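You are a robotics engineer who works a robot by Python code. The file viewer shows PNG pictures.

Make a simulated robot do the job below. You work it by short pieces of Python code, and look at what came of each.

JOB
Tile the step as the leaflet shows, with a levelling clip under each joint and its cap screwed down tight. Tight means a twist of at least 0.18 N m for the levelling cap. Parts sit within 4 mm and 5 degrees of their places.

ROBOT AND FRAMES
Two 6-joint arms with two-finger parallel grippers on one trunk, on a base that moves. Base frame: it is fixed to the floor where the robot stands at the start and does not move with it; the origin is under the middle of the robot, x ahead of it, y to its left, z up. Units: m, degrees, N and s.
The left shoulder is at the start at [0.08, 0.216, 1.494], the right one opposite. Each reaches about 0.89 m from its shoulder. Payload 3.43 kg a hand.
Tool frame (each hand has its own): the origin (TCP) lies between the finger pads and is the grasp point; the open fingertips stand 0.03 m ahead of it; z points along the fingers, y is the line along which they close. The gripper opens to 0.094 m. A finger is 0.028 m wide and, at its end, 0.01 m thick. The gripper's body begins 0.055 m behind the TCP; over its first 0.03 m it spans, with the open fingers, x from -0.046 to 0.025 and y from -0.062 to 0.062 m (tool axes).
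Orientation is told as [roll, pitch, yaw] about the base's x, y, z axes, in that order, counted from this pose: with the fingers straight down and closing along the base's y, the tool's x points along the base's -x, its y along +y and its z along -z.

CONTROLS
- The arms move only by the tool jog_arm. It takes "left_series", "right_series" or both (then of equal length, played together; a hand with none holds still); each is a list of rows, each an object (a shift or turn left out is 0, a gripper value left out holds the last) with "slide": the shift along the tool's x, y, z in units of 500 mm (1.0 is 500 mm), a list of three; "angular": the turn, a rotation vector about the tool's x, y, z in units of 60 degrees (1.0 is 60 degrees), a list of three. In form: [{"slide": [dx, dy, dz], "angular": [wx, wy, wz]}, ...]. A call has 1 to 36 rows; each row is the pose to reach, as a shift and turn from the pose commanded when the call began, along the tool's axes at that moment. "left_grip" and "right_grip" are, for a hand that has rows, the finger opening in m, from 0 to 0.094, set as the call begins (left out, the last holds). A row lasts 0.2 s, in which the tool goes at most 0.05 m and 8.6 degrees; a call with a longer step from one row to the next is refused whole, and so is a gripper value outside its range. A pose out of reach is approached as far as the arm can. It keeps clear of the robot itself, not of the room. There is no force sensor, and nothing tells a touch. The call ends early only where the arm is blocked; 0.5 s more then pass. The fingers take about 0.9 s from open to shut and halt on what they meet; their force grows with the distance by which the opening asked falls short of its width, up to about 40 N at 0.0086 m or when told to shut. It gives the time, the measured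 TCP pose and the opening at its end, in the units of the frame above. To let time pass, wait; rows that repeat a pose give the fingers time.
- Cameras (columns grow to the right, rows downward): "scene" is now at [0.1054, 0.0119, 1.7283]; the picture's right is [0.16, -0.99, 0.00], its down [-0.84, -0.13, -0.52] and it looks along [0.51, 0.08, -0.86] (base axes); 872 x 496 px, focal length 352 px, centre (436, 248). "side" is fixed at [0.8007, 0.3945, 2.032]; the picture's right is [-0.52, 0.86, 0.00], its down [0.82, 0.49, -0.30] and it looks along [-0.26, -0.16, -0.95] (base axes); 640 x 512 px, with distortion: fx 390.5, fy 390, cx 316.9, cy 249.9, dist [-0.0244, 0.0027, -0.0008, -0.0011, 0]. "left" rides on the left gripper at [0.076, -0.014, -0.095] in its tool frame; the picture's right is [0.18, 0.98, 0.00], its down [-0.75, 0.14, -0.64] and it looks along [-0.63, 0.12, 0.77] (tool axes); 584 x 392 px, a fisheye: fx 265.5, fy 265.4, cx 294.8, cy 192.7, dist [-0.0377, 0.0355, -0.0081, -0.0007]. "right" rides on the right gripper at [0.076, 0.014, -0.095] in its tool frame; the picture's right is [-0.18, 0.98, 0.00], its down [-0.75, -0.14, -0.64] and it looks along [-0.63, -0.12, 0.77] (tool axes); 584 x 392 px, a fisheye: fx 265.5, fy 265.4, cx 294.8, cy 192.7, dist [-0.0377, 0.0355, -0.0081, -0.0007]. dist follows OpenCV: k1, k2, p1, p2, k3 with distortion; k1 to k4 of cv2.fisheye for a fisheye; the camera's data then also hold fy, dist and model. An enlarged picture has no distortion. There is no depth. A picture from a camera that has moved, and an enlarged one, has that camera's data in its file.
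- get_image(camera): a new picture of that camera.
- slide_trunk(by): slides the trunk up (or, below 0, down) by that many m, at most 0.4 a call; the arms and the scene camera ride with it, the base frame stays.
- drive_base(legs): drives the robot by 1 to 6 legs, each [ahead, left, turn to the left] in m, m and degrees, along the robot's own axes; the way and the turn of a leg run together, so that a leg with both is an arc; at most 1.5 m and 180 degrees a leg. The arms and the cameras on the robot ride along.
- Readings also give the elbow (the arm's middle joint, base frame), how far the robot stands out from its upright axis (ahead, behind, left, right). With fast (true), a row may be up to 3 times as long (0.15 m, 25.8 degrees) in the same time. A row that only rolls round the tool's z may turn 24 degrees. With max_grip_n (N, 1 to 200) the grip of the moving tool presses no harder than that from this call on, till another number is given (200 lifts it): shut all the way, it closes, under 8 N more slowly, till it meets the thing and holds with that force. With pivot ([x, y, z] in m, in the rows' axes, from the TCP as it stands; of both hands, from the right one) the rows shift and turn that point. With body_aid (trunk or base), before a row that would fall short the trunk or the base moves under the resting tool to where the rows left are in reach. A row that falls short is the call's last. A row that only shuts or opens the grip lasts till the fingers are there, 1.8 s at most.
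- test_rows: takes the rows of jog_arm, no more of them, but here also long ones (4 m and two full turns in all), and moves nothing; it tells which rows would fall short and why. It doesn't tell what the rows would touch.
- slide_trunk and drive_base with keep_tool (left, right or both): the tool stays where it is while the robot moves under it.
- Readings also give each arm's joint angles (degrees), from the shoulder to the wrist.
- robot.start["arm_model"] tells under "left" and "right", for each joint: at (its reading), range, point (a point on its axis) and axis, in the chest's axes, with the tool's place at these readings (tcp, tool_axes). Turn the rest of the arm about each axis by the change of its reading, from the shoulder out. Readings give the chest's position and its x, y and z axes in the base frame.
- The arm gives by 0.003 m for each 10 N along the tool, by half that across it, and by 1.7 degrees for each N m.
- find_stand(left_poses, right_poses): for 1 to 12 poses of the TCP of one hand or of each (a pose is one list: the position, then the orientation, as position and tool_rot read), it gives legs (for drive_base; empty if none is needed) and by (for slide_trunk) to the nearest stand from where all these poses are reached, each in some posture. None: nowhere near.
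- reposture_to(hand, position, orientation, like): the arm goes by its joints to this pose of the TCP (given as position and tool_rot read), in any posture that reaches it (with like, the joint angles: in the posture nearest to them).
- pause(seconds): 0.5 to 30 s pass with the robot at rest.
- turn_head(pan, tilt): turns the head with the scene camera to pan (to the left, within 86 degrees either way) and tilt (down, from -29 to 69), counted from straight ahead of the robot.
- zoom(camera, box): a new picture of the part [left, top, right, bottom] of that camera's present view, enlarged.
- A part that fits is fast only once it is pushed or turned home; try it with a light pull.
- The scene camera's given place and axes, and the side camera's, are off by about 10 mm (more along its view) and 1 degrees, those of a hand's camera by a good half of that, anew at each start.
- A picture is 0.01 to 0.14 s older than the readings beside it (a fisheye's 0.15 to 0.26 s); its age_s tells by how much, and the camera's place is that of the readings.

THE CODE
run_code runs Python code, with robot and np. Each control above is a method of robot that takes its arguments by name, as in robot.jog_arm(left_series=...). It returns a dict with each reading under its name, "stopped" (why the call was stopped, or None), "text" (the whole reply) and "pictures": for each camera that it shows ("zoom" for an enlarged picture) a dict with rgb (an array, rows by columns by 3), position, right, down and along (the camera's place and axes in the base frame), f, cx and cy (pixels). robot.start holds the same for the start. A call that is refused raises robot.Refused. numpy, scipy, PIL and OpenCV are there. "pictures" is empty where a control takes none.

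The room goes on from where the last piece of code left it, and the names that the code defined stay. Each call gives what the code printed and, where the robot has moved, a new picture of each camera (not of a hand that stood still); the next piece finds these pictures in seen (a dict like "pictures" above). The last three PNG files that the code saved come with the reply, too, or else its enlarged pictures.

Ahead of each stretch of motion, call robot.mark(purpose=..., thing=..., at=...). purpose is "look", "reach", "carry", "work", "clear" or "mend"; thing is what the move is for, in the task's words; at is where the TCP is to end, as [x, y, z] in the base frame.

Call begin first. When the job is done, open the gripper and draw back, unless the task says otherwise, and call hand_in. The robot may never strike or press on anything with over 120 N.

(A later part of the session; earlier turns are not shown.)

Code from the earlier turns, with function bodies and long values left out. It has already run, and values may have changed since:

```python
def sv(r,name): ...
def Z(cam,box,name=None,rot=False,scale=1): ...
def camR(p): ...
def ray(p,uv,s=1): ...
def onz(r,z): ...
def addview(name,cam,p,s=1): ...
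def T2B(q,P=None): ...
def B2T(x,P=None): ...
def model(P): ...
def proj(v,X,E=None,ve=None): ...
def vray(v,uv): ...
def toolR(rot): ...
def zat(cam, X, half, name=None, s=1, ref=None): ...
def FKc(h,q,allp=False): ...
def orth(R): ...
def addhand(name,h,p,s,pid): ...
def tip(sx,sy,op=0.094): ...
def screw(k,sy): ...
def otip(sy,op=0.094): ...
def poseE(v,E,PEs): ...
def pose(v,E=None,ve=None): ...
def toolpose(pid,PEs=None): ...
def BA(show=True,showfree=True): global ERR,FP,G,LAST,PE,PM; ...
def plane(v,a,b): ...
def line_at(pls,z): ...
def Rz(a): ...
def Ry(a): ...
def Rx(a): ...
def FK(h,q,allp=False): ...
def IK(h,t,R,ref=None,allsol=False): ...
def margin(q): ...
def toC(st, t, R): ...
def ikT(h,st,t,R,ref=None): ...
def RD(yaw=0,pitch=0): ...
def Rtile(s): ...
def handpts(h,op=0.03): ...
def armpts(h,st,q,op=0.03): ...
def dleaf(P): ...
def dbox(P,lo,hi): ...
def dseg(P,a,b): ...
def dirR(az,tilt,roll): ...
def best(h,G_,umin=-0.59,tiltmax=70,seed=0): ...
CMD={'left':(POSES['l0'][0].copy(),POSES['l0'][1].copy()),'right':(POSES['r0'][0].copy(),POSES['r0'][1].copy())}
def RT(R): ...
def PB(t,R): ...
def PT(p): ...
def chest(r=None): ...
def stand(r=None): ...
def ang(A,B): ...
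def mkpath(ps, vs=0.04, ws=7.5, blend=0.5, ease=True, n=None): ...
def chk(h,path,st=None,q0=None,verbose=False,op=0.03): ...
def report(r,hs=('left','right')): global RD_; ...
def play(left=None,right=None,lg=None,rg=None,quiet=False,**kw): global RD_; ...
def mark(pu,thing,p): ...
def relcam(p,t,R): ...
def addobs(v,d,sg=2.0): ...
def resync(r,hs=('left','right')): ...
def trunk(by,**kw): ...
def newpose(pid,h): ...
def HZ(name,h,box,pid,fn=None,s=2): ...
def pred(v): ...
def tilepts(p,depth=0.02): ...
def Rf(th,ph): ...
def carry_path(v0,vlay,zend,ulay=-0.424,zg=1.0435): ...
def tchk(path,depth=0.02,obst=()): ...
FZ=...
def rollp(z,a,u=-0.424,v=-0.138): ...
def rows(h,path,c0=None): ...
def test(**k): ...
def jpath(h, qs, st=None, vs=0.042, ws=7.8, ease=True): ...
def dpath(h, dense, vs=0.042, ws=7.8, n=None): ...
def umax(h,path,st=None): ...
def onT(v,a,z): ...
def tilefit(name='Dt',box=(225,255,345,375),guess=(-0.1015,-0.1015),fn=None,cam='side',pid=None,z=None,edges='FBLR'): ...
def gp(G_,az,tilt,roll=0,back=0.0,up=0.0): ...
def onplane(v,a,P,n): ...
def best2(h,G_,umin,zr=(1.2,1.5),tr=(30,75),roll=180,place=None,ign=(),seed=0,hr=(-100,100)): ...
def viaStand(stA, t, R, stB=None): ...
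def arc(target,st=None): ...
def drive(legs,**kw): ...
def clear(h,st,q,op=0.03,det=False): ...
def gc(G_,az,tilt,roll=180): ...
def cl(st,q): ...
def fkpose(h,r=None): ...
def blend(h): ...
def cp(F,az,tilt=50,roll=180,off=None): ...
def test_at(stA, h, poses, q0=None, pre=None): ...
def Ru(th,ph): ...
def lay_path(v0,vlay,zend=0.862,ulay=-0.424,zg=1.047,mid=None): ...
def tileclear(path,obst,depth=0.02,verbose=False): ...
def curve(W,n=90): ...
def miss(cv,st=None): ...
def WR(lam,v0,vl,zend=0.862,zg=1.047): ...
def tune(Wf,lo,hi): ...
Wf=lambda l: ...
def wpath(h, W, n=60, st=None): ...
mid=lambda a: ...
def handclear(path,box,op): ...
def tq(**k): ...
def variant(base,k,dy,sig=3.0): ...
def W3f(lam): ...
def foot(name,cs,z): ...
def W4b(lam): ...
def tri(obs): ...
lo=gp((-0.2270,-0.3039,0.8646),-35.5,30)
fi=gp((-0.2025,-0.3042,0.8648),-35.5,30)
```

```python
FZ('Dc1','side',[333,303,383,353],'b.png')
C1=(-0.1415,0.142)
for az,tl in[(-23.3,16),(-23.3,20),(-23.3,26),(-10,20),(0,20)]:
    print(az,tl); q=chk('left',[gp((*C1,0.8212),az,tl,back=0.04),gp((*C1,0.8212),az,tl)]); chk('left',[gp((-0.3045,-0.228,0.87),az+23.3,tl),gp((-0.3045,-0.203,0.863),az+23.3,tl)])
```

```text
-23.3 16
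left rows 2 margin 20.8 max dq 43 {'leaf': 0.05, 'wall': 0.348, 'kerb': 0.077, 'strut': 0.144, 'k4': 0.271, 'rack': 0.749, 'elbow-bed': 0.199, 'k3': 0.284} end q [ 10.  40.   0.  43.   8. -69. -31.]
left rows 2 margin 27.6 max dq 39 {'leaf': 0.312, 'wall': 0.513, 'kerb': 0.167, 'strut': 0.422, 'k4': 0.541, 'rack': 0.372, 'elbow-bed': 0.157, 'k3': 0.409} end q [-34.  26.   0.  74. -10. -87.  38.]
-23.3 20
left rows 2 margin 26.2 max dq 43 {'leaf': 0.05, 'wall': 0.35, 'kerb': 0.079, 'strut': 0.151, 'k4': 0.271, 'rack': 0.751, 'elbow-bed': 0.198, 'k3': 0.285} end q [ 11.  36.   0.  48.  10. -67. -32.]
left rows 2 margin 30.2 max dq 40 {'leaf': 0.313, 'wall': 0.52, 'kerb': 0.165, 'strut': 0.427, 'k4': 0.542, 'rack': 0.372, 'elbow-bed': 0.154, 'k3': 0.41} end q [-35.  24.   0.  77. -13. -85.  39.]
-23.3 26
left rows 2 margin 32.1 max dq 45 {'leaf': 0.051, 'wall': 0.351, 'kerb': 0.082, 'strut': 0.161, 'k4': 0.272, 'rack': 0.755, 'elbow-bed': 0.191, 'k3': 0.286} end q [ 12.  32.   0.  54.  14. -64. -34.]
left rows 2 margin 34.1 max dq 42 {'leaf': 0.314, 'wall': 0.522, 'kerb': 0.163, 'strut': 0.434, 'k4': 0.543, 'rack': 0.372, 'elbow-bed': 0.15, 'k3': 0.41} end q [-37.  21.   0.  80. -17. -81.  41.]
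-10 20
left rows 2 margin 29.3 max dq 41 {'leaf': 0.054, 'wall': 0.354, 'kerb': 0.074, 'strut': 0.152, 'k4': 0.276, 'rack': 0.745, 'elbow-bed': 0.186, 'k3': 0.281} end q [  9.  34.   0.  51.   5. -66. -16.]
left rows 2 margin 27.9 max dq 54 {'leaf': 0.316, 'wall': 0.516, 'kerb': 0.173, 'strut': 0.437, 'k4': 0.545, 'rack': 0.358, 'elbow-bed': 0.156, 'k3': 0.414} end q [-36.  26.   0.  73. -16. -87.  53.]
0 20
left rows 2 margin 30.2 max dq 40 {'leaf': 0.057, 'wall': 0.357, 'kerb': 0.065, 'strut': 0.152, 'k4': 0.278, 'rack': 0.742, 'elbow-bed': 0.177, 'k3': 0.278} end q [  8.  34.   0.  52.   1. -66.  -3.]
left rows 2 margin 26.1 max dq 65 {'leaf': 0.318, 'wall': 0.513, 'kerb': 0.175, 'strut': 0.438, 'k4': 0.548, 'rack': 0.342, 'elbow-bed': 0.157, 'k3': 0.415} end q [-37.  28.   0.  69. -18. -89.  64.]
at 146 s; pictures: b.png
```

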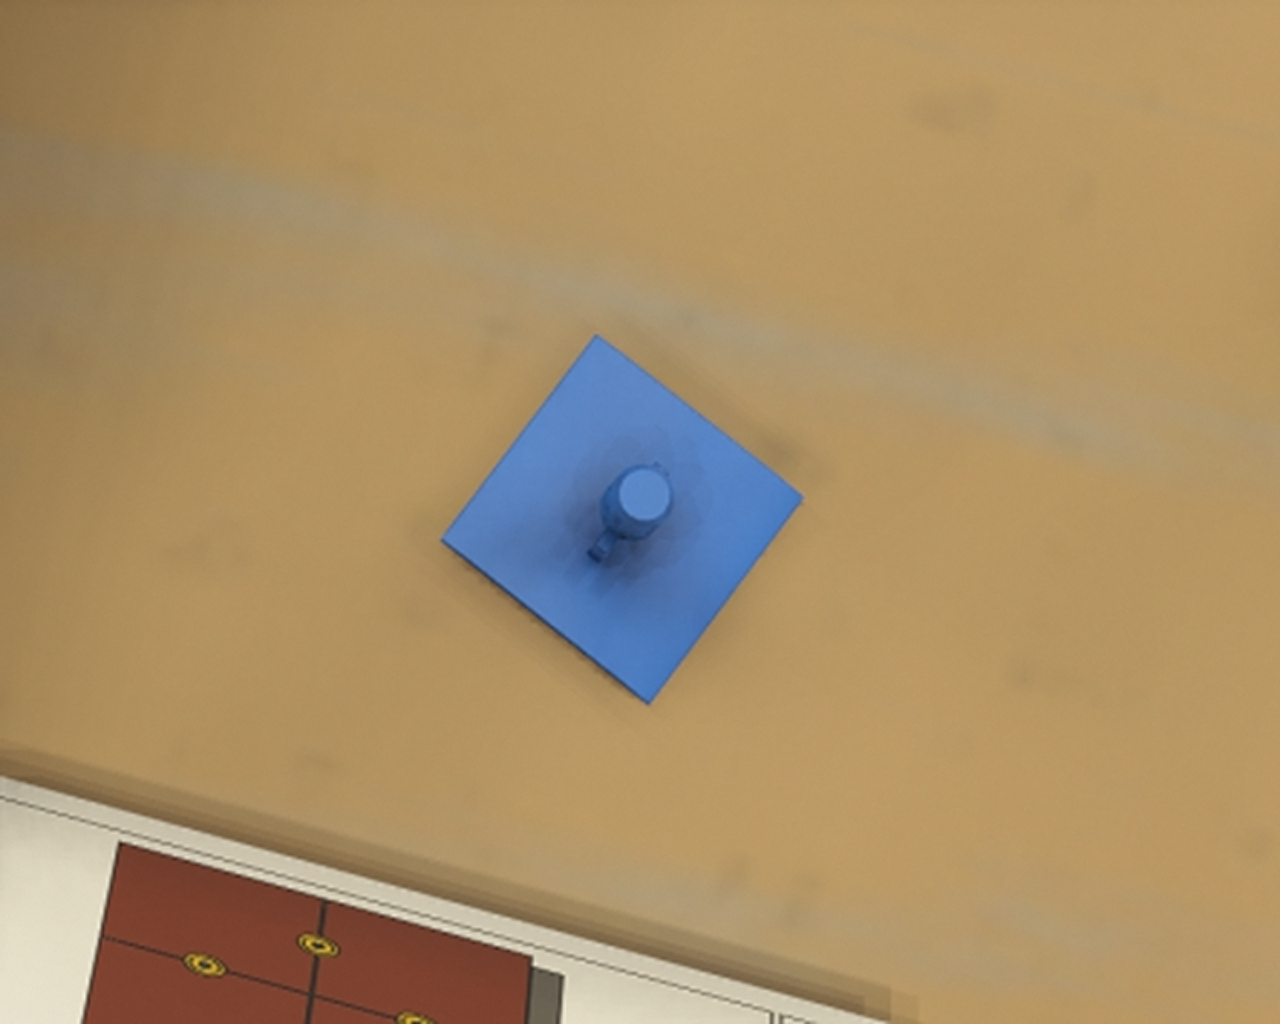

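```python
foot('Dc1',[(596,335),(803,497),(648,703),(442,540)],0.8018); print(onT('Dc1',(644,494),0.833))
C1=(-0.1417,0.1422)
lg1=gp((*C1,0.8212),-23.3,22)
pl=mkpath([fi,gp((-0.2025,-0.3042,0.8648),-35.5,30,back=0.035),gp((-0.215,-0.24,0.922),-33,28),gp((-0.19,0.06,0.92),-25,23),gp((*C1,0.8212),-23.3,22,back=0.06),gp((*C1,0.8212),-23.3,22,back=0.03),lg1],vs=[0.018,0.04,0.045,0.035,0.02,0.012],ws=6,blend=0.5)
chk('left',pl); print(handclear(pl,((-0.383,0,0.8),(0.03,0.03,0.873)),0.03).round(3)); print(handclear(pl,((-0.208,-0.11,0.8),(-0.198,-0.093,0.876)),0.03).min())
if test(left=pl):
    mark('clear','levelling clip',pl[2]); play(left=[fi],lg=0.03,max_grip_n=200,quiet=True)
    mark('reach','levelling clip',lg1); play(left=pl)
    HZ('L19','left',[200,70,400,270],'l19','a.png'); FZ('Dc3','side',[198,248,248,298],'b.png')
```

```text
foot centre [-0.1408  0.1426] yaw [-23.3 -23.5 -23.3 -23. ] sides [0.0398 0.0398 0.0394]
[-0.1412  0.1425  0.833 ]
left rows 19 margin 21.3 max dq 8 {'leaf': 0.051, 'wall': 0.351, 'kerb': 0.043, 'strut': 0.154, 'k4': 0.272, 'rack': 0.324, 'elbow-bed': 0.157, 'k3': 0.285} end q [ 11.  35.   0.  50.  12. -66. -33.]
[0.261 0.259 0.248 0.221 0.183 0.141 0.1   0.062 0.042 0.042 0.04  0.047 0.062 0.085 0.089 0.086 0.084 0.083 0.082]
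0.03901843232291812
every row is in reach
left cmdT [-0.152   0.1466  0.849 ] read-cmd [ 1.1  0.5 -0.3] rot [-0.04 -0.09  0.04] fk-cmd [1.5 1.2 1. ] [-0.05 -0.16 -0.07] open 0.0297 q [11.3, 34.9, 0.0, 50.2, 11.9, -66.1, -33.0]
t 151.4 stand [-0.8656 -0.0935 -4.6805  1.3797]
at 151 s; pictures: scene, left, side, a.png, b.png
```

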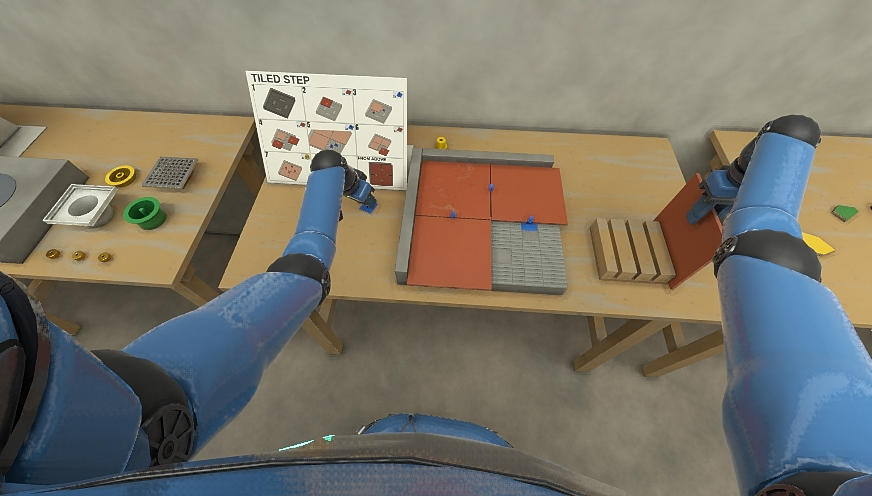

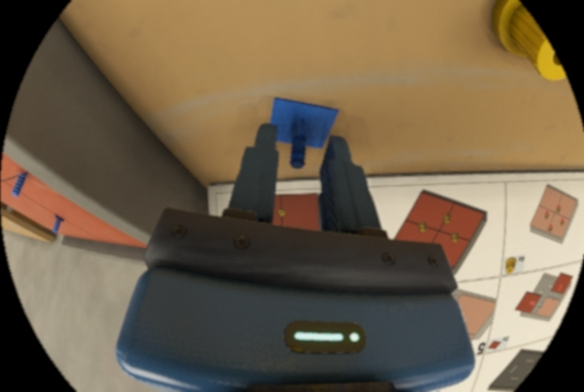

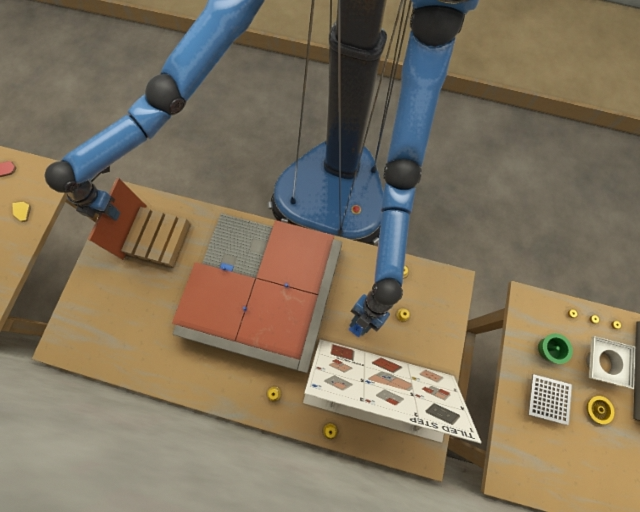

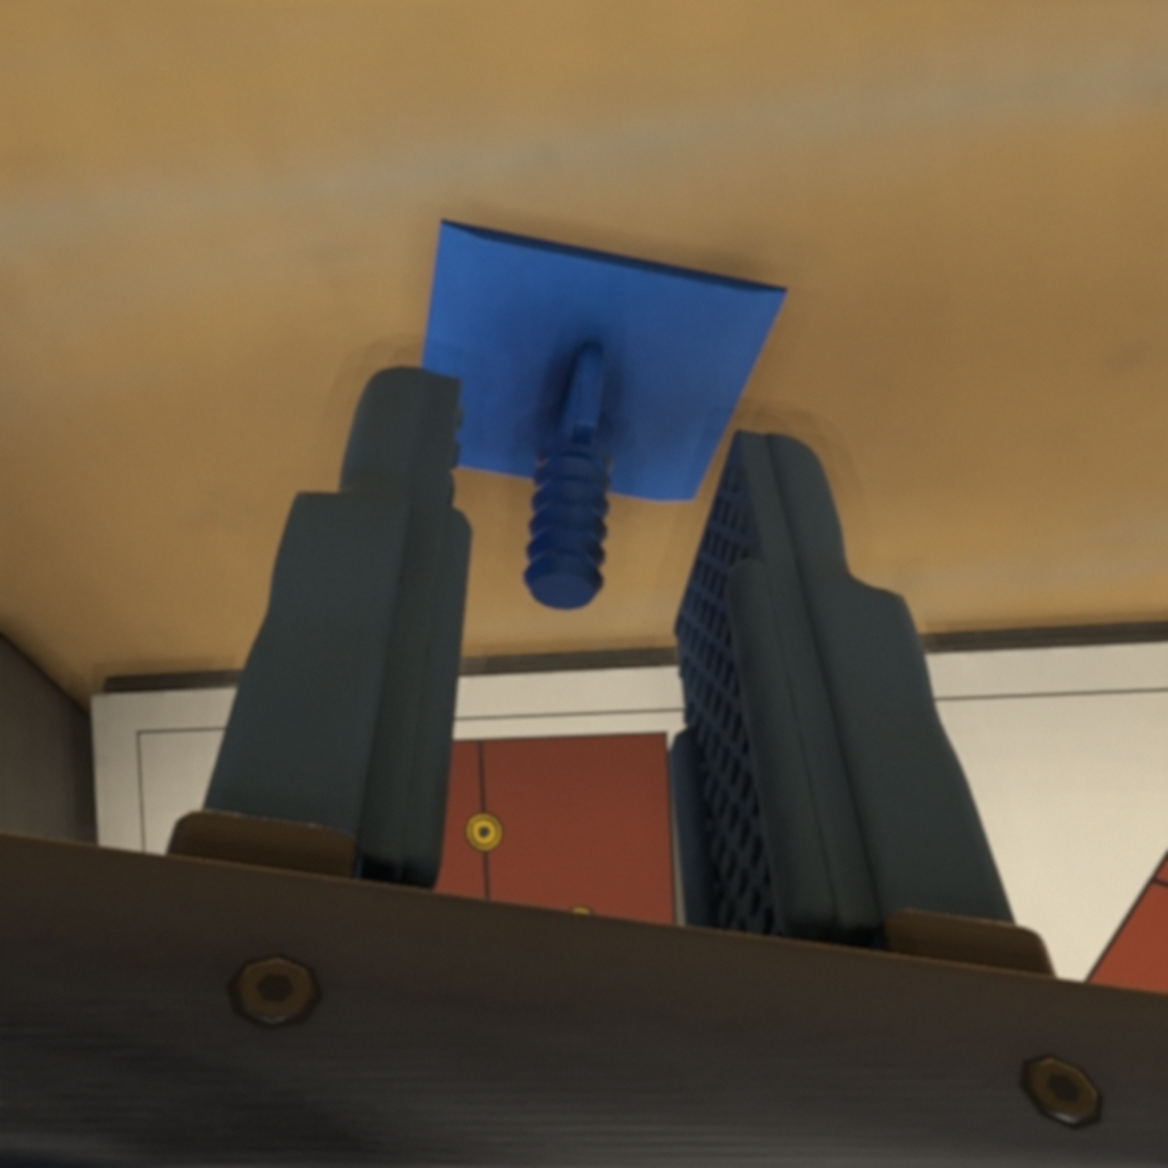

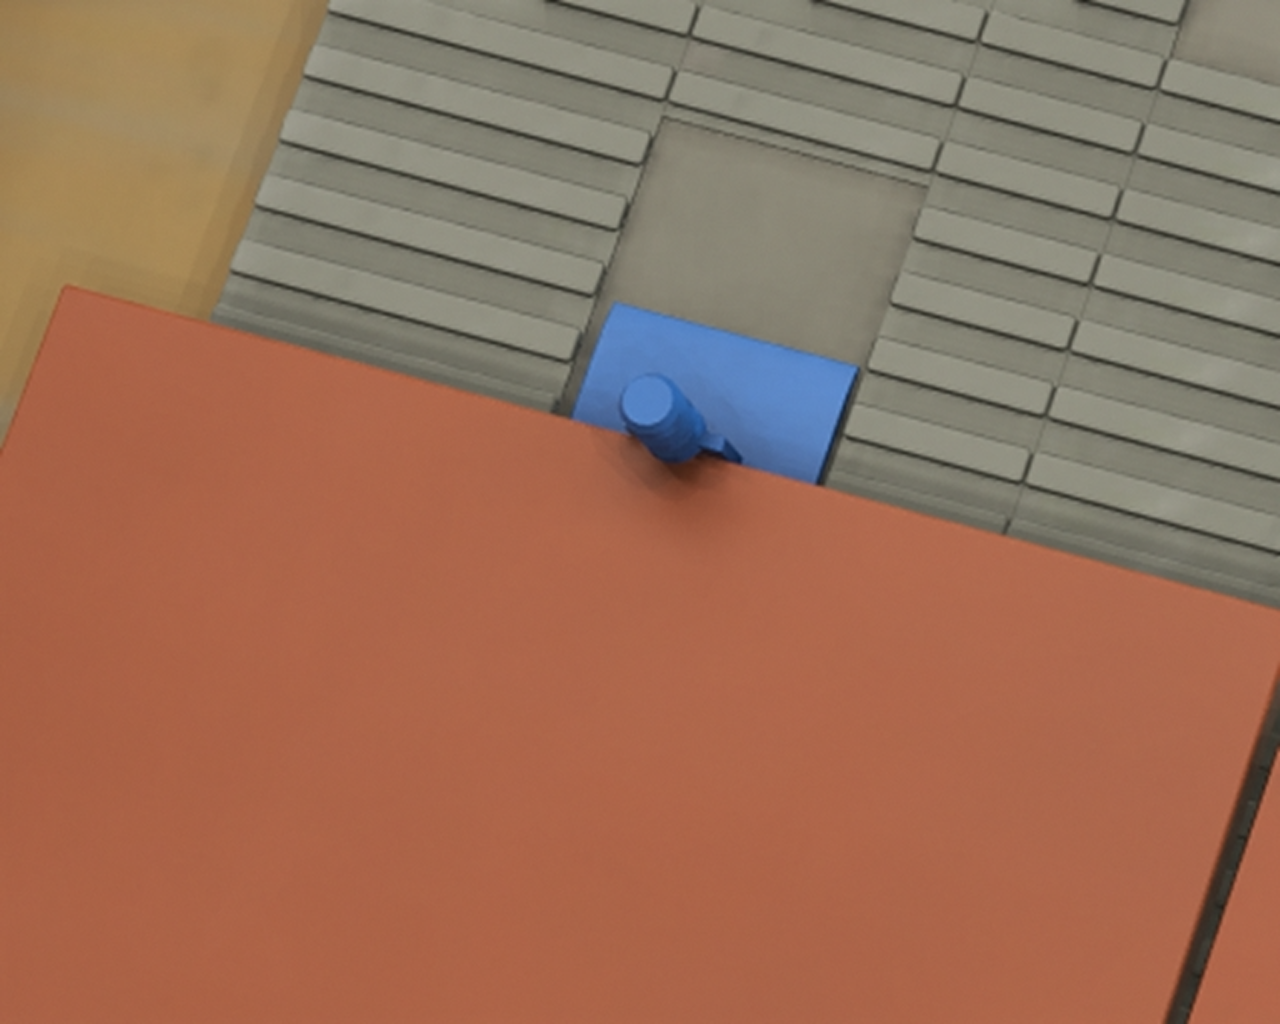

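```python
print([onT('Dc3',a,0.843)[:2].round(4) for a in[(615,303),(858,367)]], onT('Dc3',(647,400),0.875))
hv=gp((-0.3045,-0.2275,0.8712),0,22)
pc=mkpath([lg1,gp((*C1,0.85),-23.3,22),gp((-0.165,0.115,0.91),-21,22),gp((-0.23,0.0,0.925),-12,22),gp((-0.295,-0.19,0.912),-2,22),gp((-0.3045,-0.2275,0.89),0,22),hv],vs=[0.015,0.035,0.042,0.042,0.025,0.012],ws=7,blend=0.5)
chk('left',pc); print([ (PT(p)[0]+PT(p)[1][:,2]*0.03).round(3).tolist() for p in pc])
if test(left=pc+[gp((-0.3045,-0.203,0.862),0,22)]):
    r=play(left=[lg1],lg=0.0,max_grip_n=15)
    if 0.005<r['left_opening']<0.011:
        mark('carry','levelling clip',gp((-0.3045,-0.203,0.863),0,22)); play(left=pc)
        HZ('L20','left',[200,70,400,270],'l20','a.png'); FZ('Dc1','side',[235,222,285,272],'b.png')
```

```text
[array([-0.2229, -0.3239]), array([-0.2231, -0.2841])] [-0.2034 -0.3043  0.875 ]
left rows 17 margin 23.7 max dq 9 {'leaf': 0.053, 'wall': 0.351, 'kerb': 0.044, 'strut': 0.15, 'k4': 0.272, 'rack': 0.372, 'elbow-bed': 0.161, 'k3': 0.286} end q [-38.  26.   0.  75. -15. -84.  42.]
[[-0.142, 0.142, 0.826], [-0.142, 0.142, 0.84], [-0.146, 0.138, 0.86], [-0.157, 0.125, 0.889], [-0.171, 0.104, 0.91], [-0.191, 0.069, 0.916], [-0.211, 0.034, 0.921], [-0.23, -0.002, 0.924], [-0.244, -0.04, 0.922], [-0.257, -0.079, 0.92], [-0.27, -0.118, 0.917], [-0.284, -0.157, 0.914], [-0.295, -0.191, 0.909], [-0.301, -0.214, 0.898], [-0.304, -0.227, 0.886], [-0.304, -0.228, 0.875], [-0.304, -0.228, 0.871]]
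every row is in reach
left cmdT [-0.152   0.1466  0.849 ] read-cmd [ 1.   0.6 -0.3] rot [0.   0.   0.04] fk-cmd [0.7 0.3 1.1] [-0.01 -0.05 -0.12] open 0.0079 q [11.2, 34.8, 0.0, 50.4, 11.8, -66.3, -32.9]
t 153.5 stand [-0.8658 -0.0934 -4.6805  1.3797]
left cmdT [-0.3157 -0.2275  0.899 ] read-cmd [ 1.6 -0.4  1.6] rot [-0.   -0.2  -0.06] fk-cmd [1.6 0.7 2. ] [ 0.09 -0.11  0.03] open 0.0079 q [-37.5, 25.7, 0.0, 74.8, -14.8, -84.0, 41.6]
t 157.2 stand [-0.8657 -0.0934 -4.6805  1.3797]
at 157 s; pictures: scene, left, side, a.png, b.png
```

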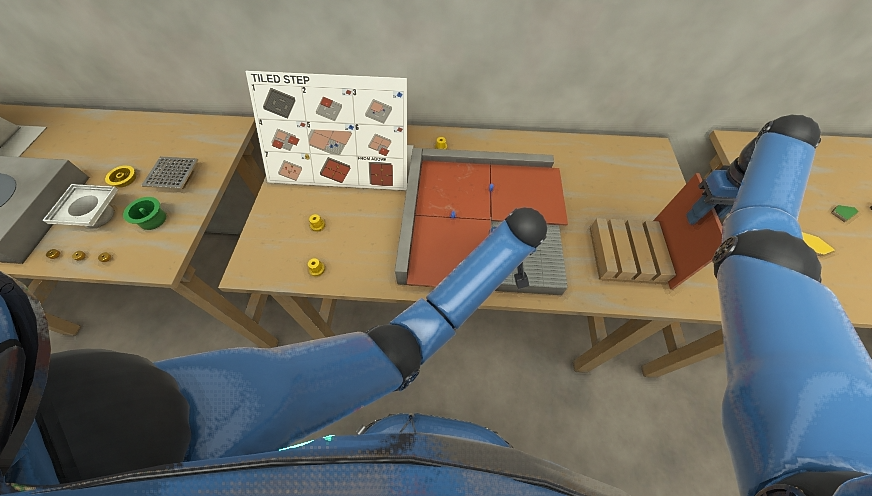

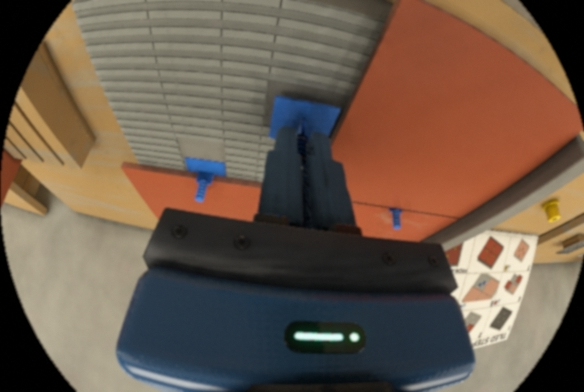

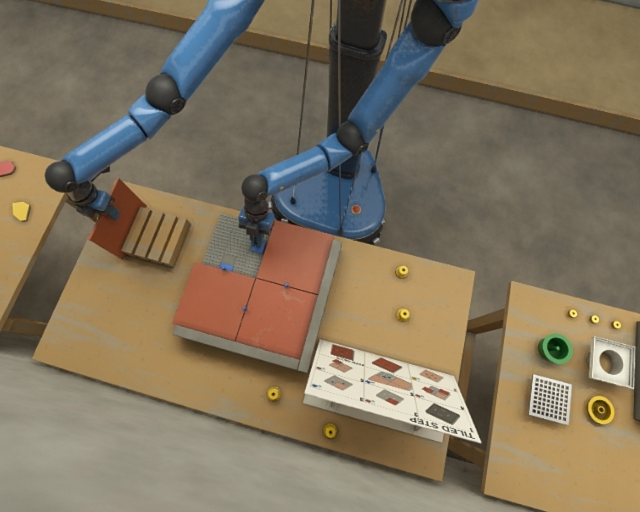

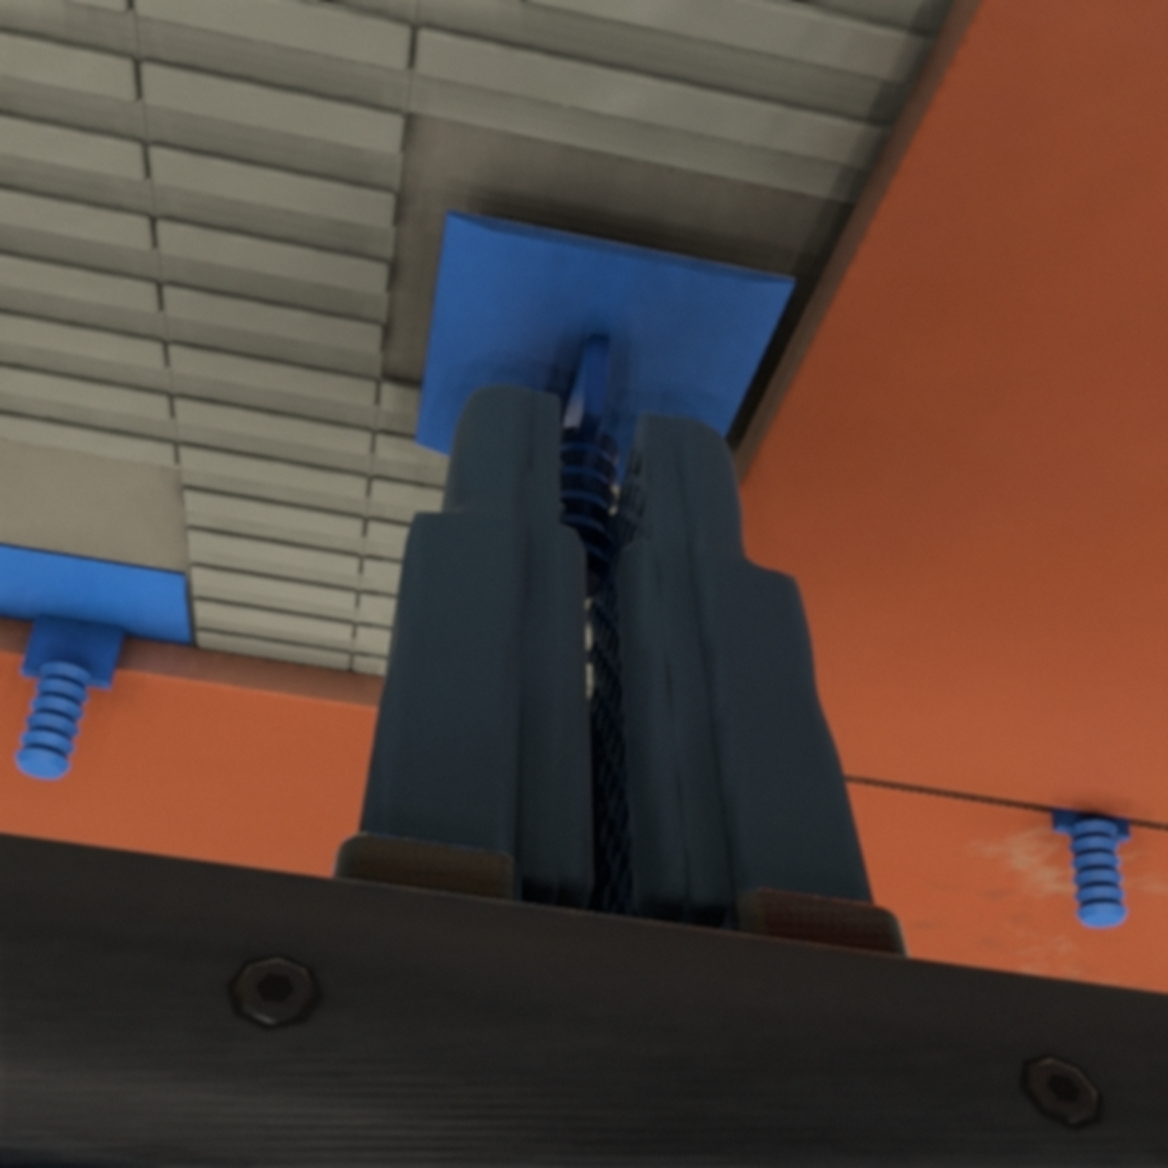

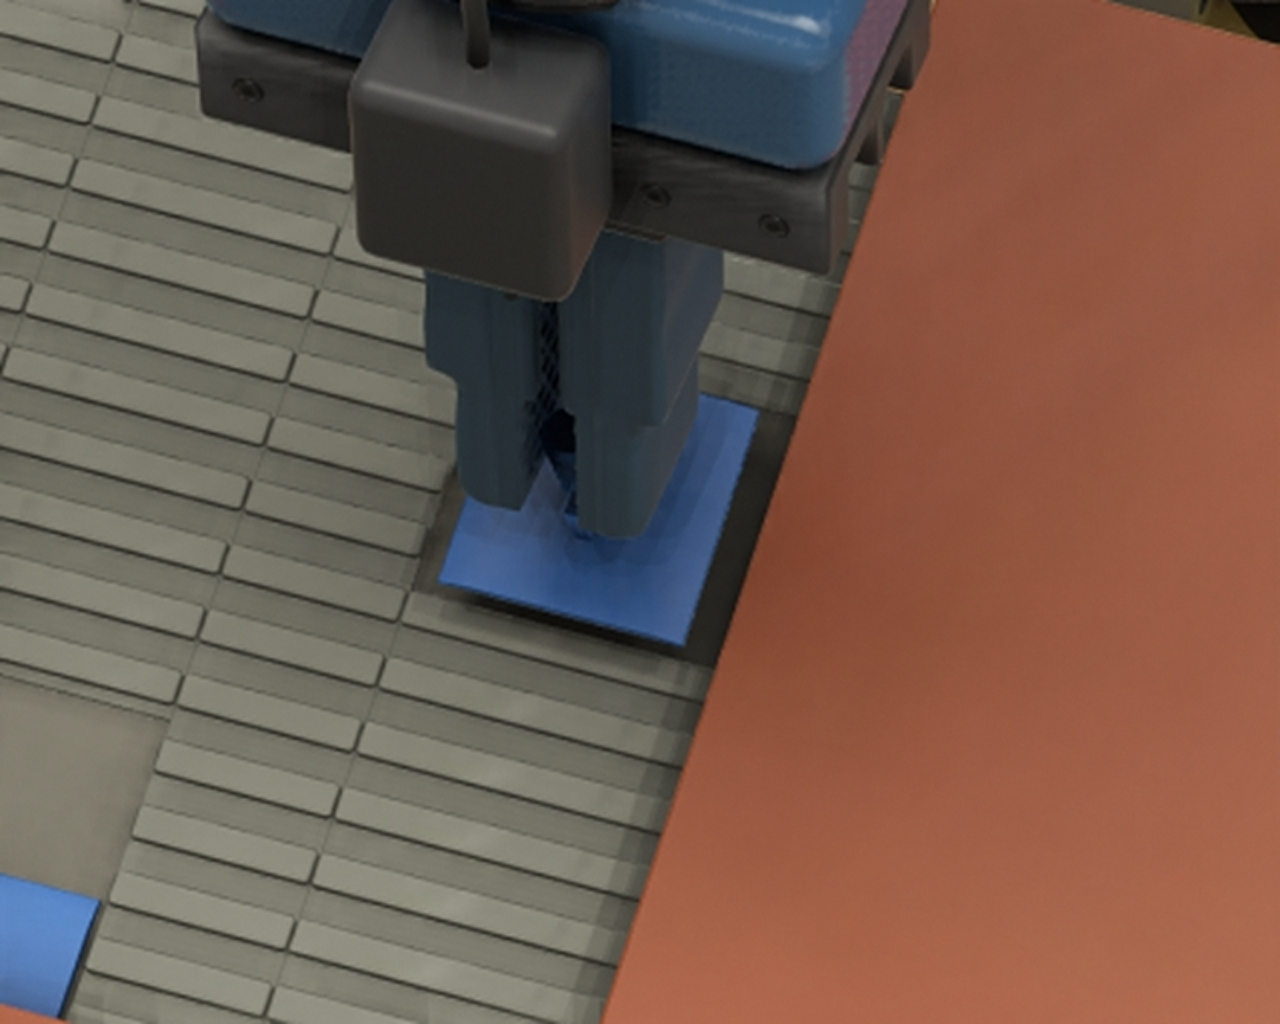

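```python
a=tri([('Dc1',(759,409)),('L20',(796,279))]); b_=tri([('Dc1',(440,580)),('L20',(416,439))]); print(a,b_)
z=(a[0][2]+b_[0][2])/2
print(z,[onT('Dc1',a,z)[:2].round(4) for a in[(759,409),(685,644),(440,580)]],[onT('L20',a,z)[:2].round(4) for a in[(796,279),(448,212),(416,439)]])
print('pocket side',[onT('Dc1',a,0.8443)[:2].round(4) for a in[(410,590),(712,665),(795,416)]])
print('pocket left',[onT('L20',a,0.8443)[:2].round(4) for a in[(405,113),(848,203),(382,380)]])
```

```text
(array([-0.3239, -0.2079,  0.8516]), [0.1, 0.1]) (array([-0.2841, -0.2477,  0.8514]), [0.3, 0.3])
0.8515 [array([-0.324 , -0.2078]), array([-0.2842, -0.2074]), array([-0.2841, -0.2474])] [array([-0.3238, -0.2079]), array([-0.3235, -0.2479]), array([-0.284, -0.248])]
pocket side [array([-0.2831, -0.2532]), array([-0.2839, -0.2039]), array([-0.3264, -0.2036])]
pocket left [array([-0.3292, -0.2541]), array([-0.3294, -0.2037]), array([-0.2863, -0.2538])]
at 157 s; pictures: none, as the robot has not moved
```

```python
lo=gp((-0.3051,-0.2272,0.8621),-0.2,22)
play(left=mkpath([CMD['left'],lo],vs=0.005))
HZ('L21','left',[200,70,400,270],'l21','a.png'); FZ('Dc1','side',[235,222,285,272],'b.png')
```

```text
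left cmdT [-0.3163 -0.2272  0.8899] read-cmd [2.  0.4 2.1] rot [-0.   -0.3   0.24] fk-cmd [ 2.4 -1.1  3.3] [-0.07 -0.34  0.18] open 0.0079 q [-37.6, 25.7, 0.0, 73.3, -14.9, -82.3, 42.1]
t 158.2 stand [-0.8661 -0.0933 -4.6737  1.3798]
at 158 s; pictures: scene, left, side, a.png, b.png
```

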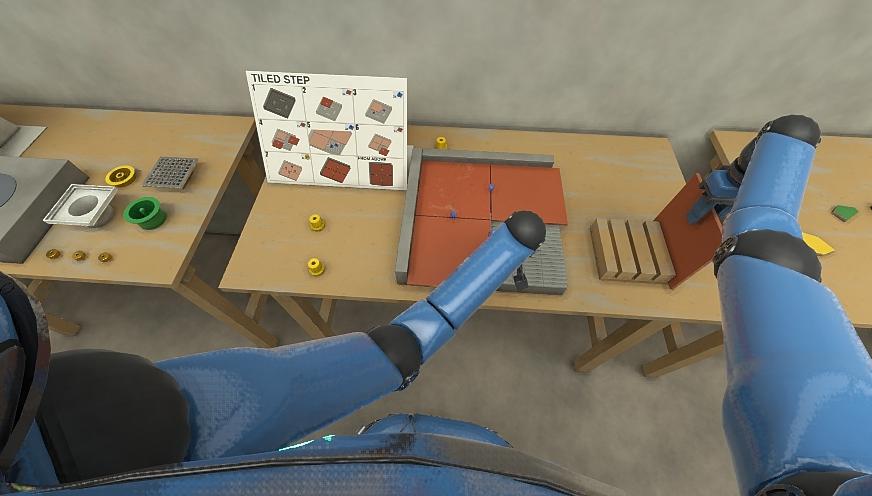

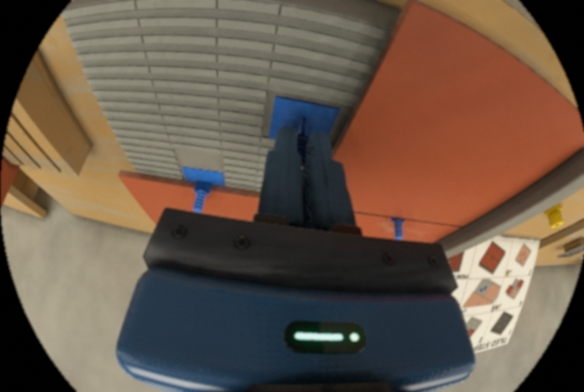

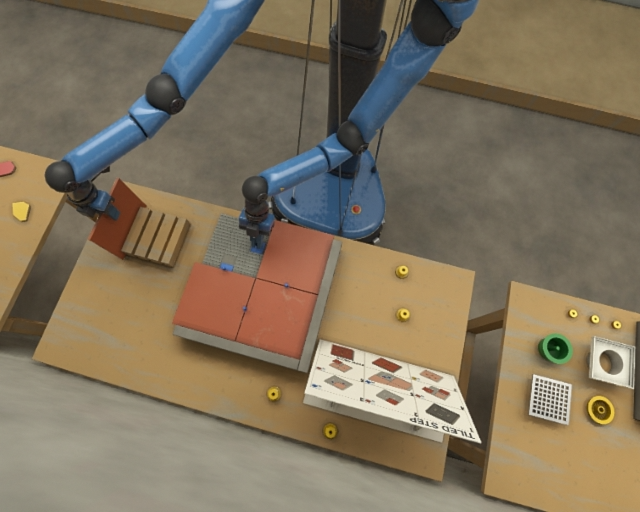

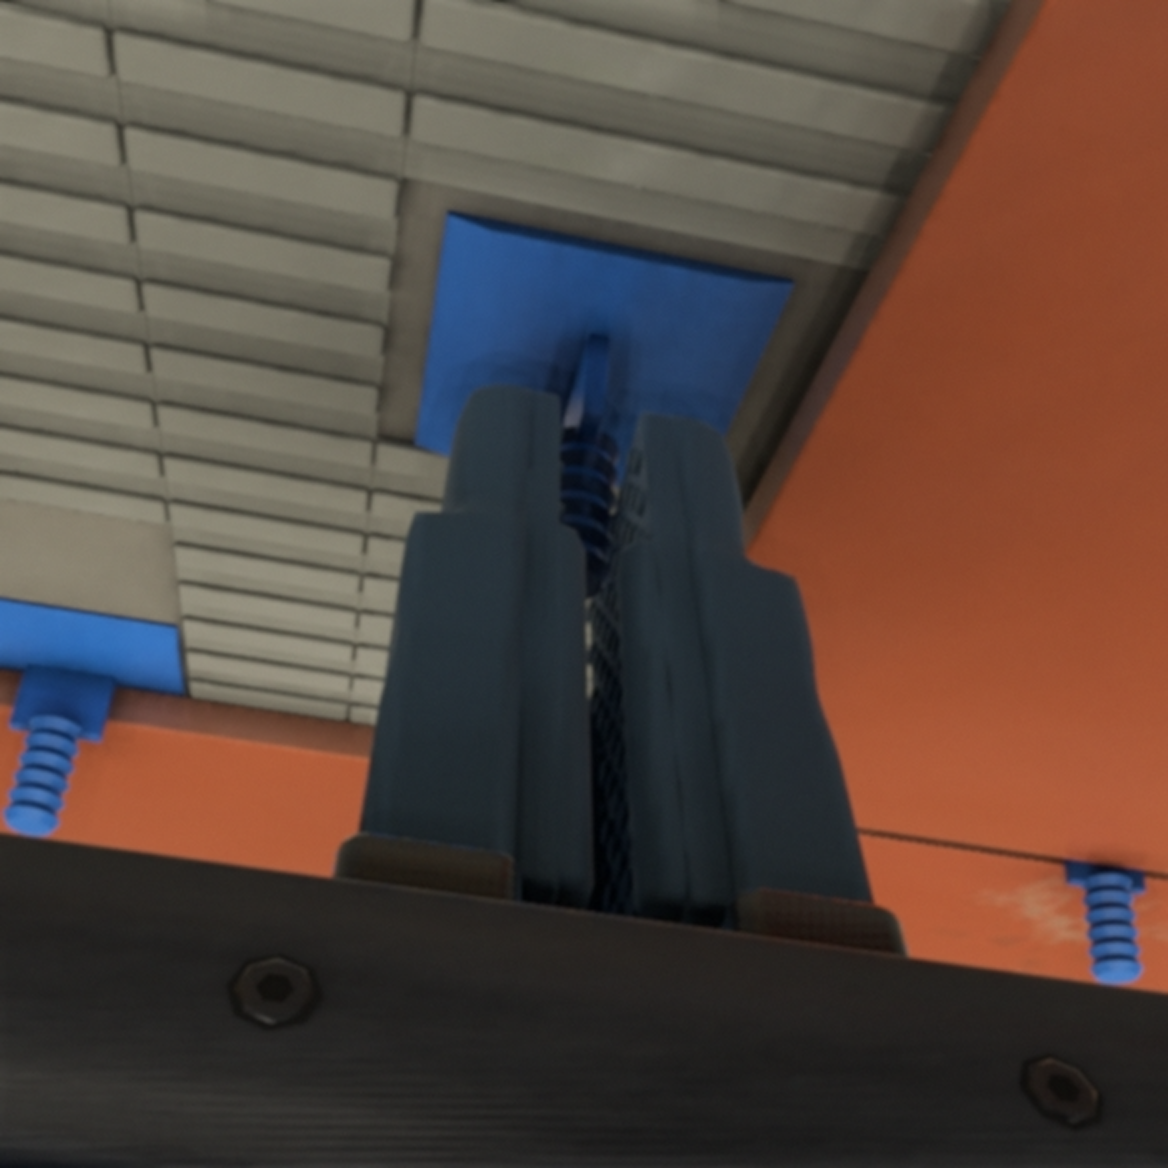

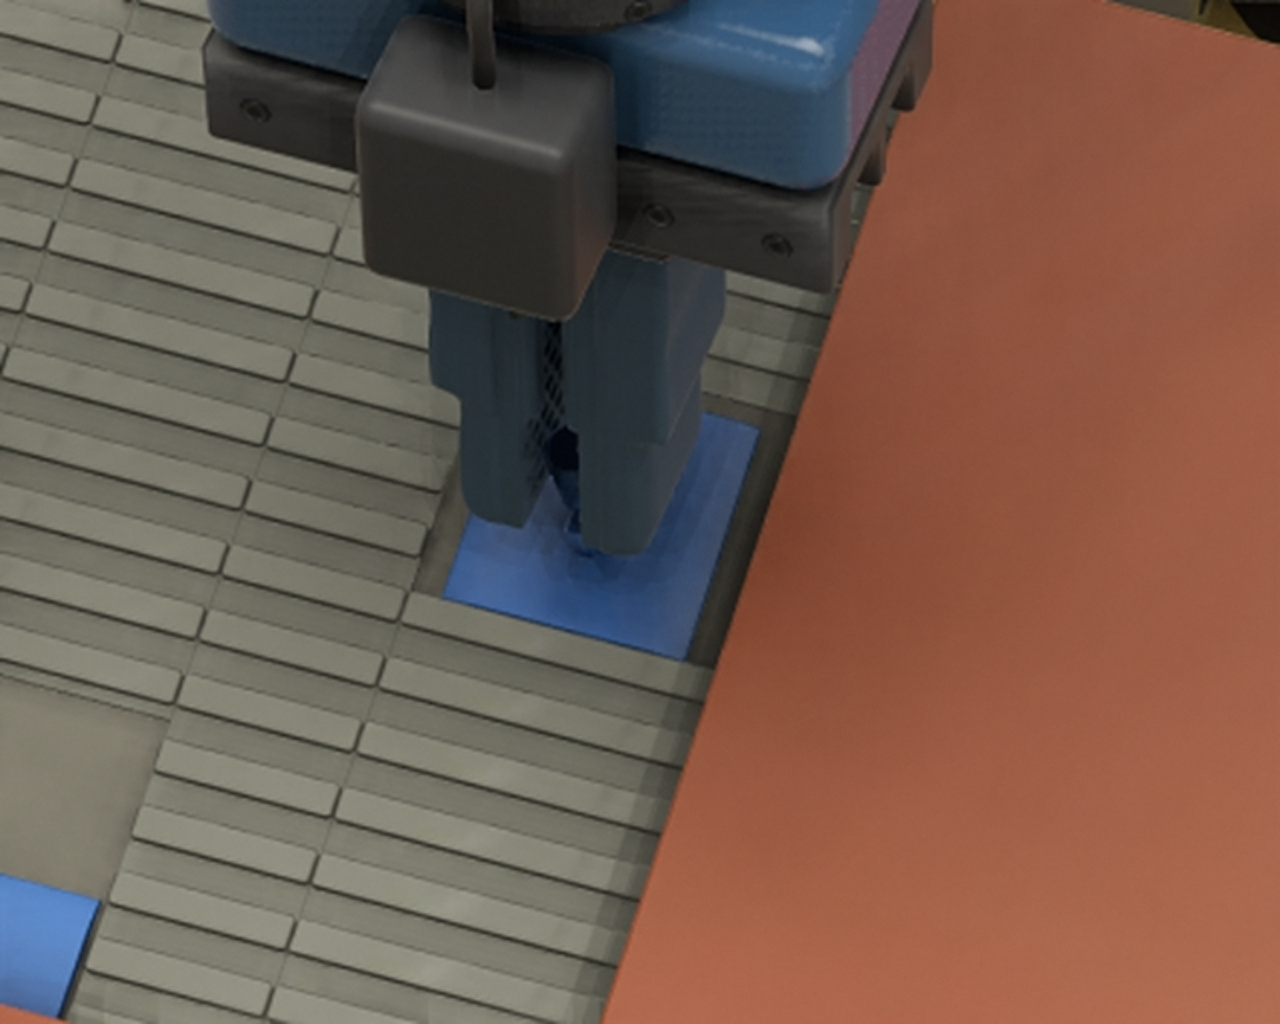

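```python
a=tri([('Dc1',(760,430)),('L21',(795,281))]); b_=tri([('Dc1',(444,596)),('L21',(415,443))]); print(a,b_)
z=0.843
print(z,[onT('Dc1',a,z)[:2].round(4) for a in[(760,430),(686,659),(444,596)]],[onT('L21',a,z)[:2].round(4) for a in[(795,281),(448,213),(415,443)]])
print('pocket left',[onT('L21',a,0.8443)[:2].round(4) for a in[(402,179),(866,269),(378,440)]])
HZ('L21b','left',[255,115,305,165],'l21','a.png'); FZ('Dc1b','side',[249,242,269,258],'b.png')
```

```text
(array([-0.3235, -0.2076,  0.8431]), [0.9, 0.9]) (array([-0.2838, -0.2474,  0.8435]), [0.6, 0.6])
0.843 [array([-0.3231, -0.2085]), array([-0.284 , -0.2084]), array([-0.2839, -0.2481])] [array([-0.3238, -0.2068]), array([-0.3236, -0.2468]), array([-0.2834, -0.2468])]
pocket left [array([-0.3281, -0.2521]), array([-0.3286, -0.2003]), array([-0.2842, -0.2518])]
at 158 s; pictures: a.png, b.png
```

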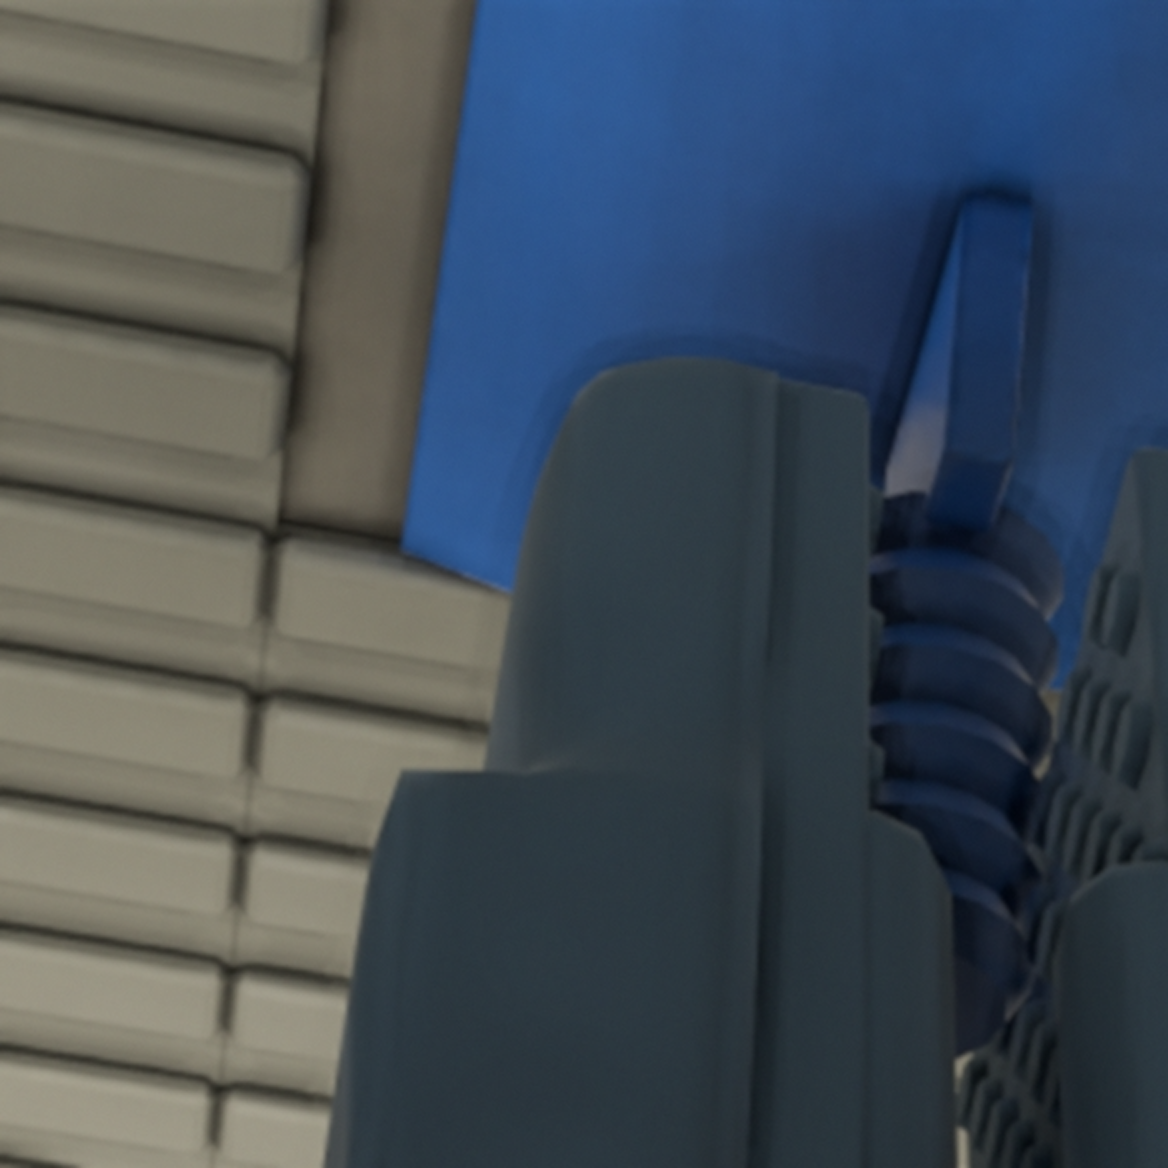

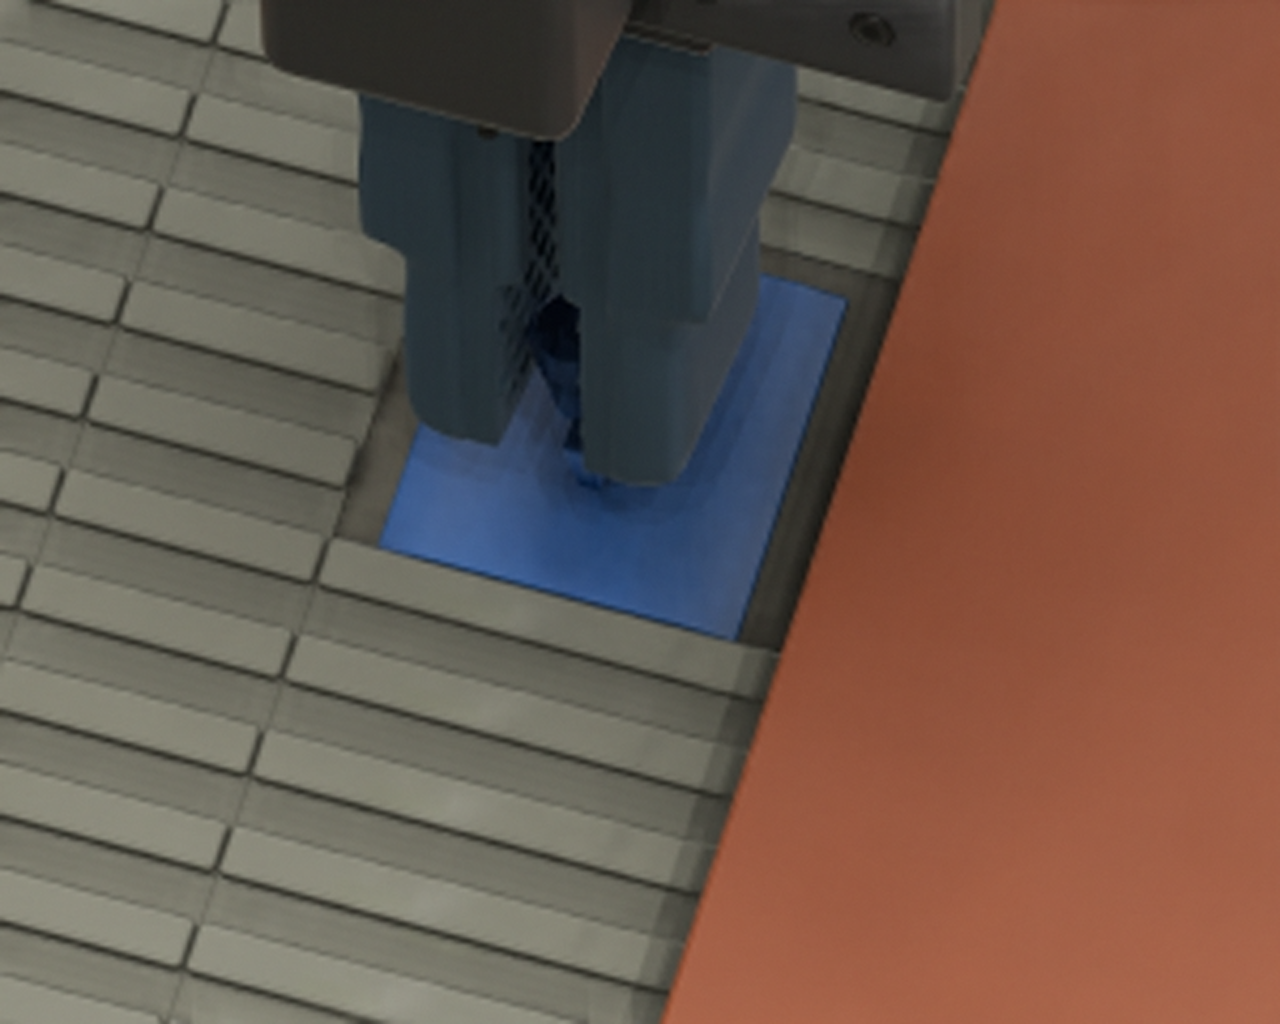

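```python
fi=gp((-0.3064,-0.2023,0.8623),-0.2,22)
mark('carry','levelling clip',fi); play(left=mkpath([CMD['left'],gp((-0.3062,-0.222,0.8622),-0.2,22),fi],vs=0.006))
HZ('L22','left',[200,70,400,270],'l22','a.png'); FZ('Dc1','side',[235,222,285,272],'b.png'); tilefit('Dt',box=(230,205,350,315),guess=(-0.3045,-0.1015))
```

```text
left cmdT [-0.3176 -0.2023  0.8901] read-cmd [ 1.3 -0.4  1.9] rot [-0.   -0.3   0.24] fk-cmd [ 2.5 -0.8  3.2] [-0.05 -0.34  0.05] open 0.0079 q [-35.5, 22.6, 0.0, 78.2, -14.2, -83.5, 39.5]
t 159.9 stand [-0.8662 -0.0935 -4.6793  1.3797]
Dt {'F': (-0.4038, -0.06, 21), 'B': (-0.2043, -0.09, 24), 'L': (-0.0026, -0.11, 24), 'R': (-0.2015, -0.18, 11)} centre [-0.304, -0.1021]
at 160 s; pictures: scene, left, side, a.png, b.png
```

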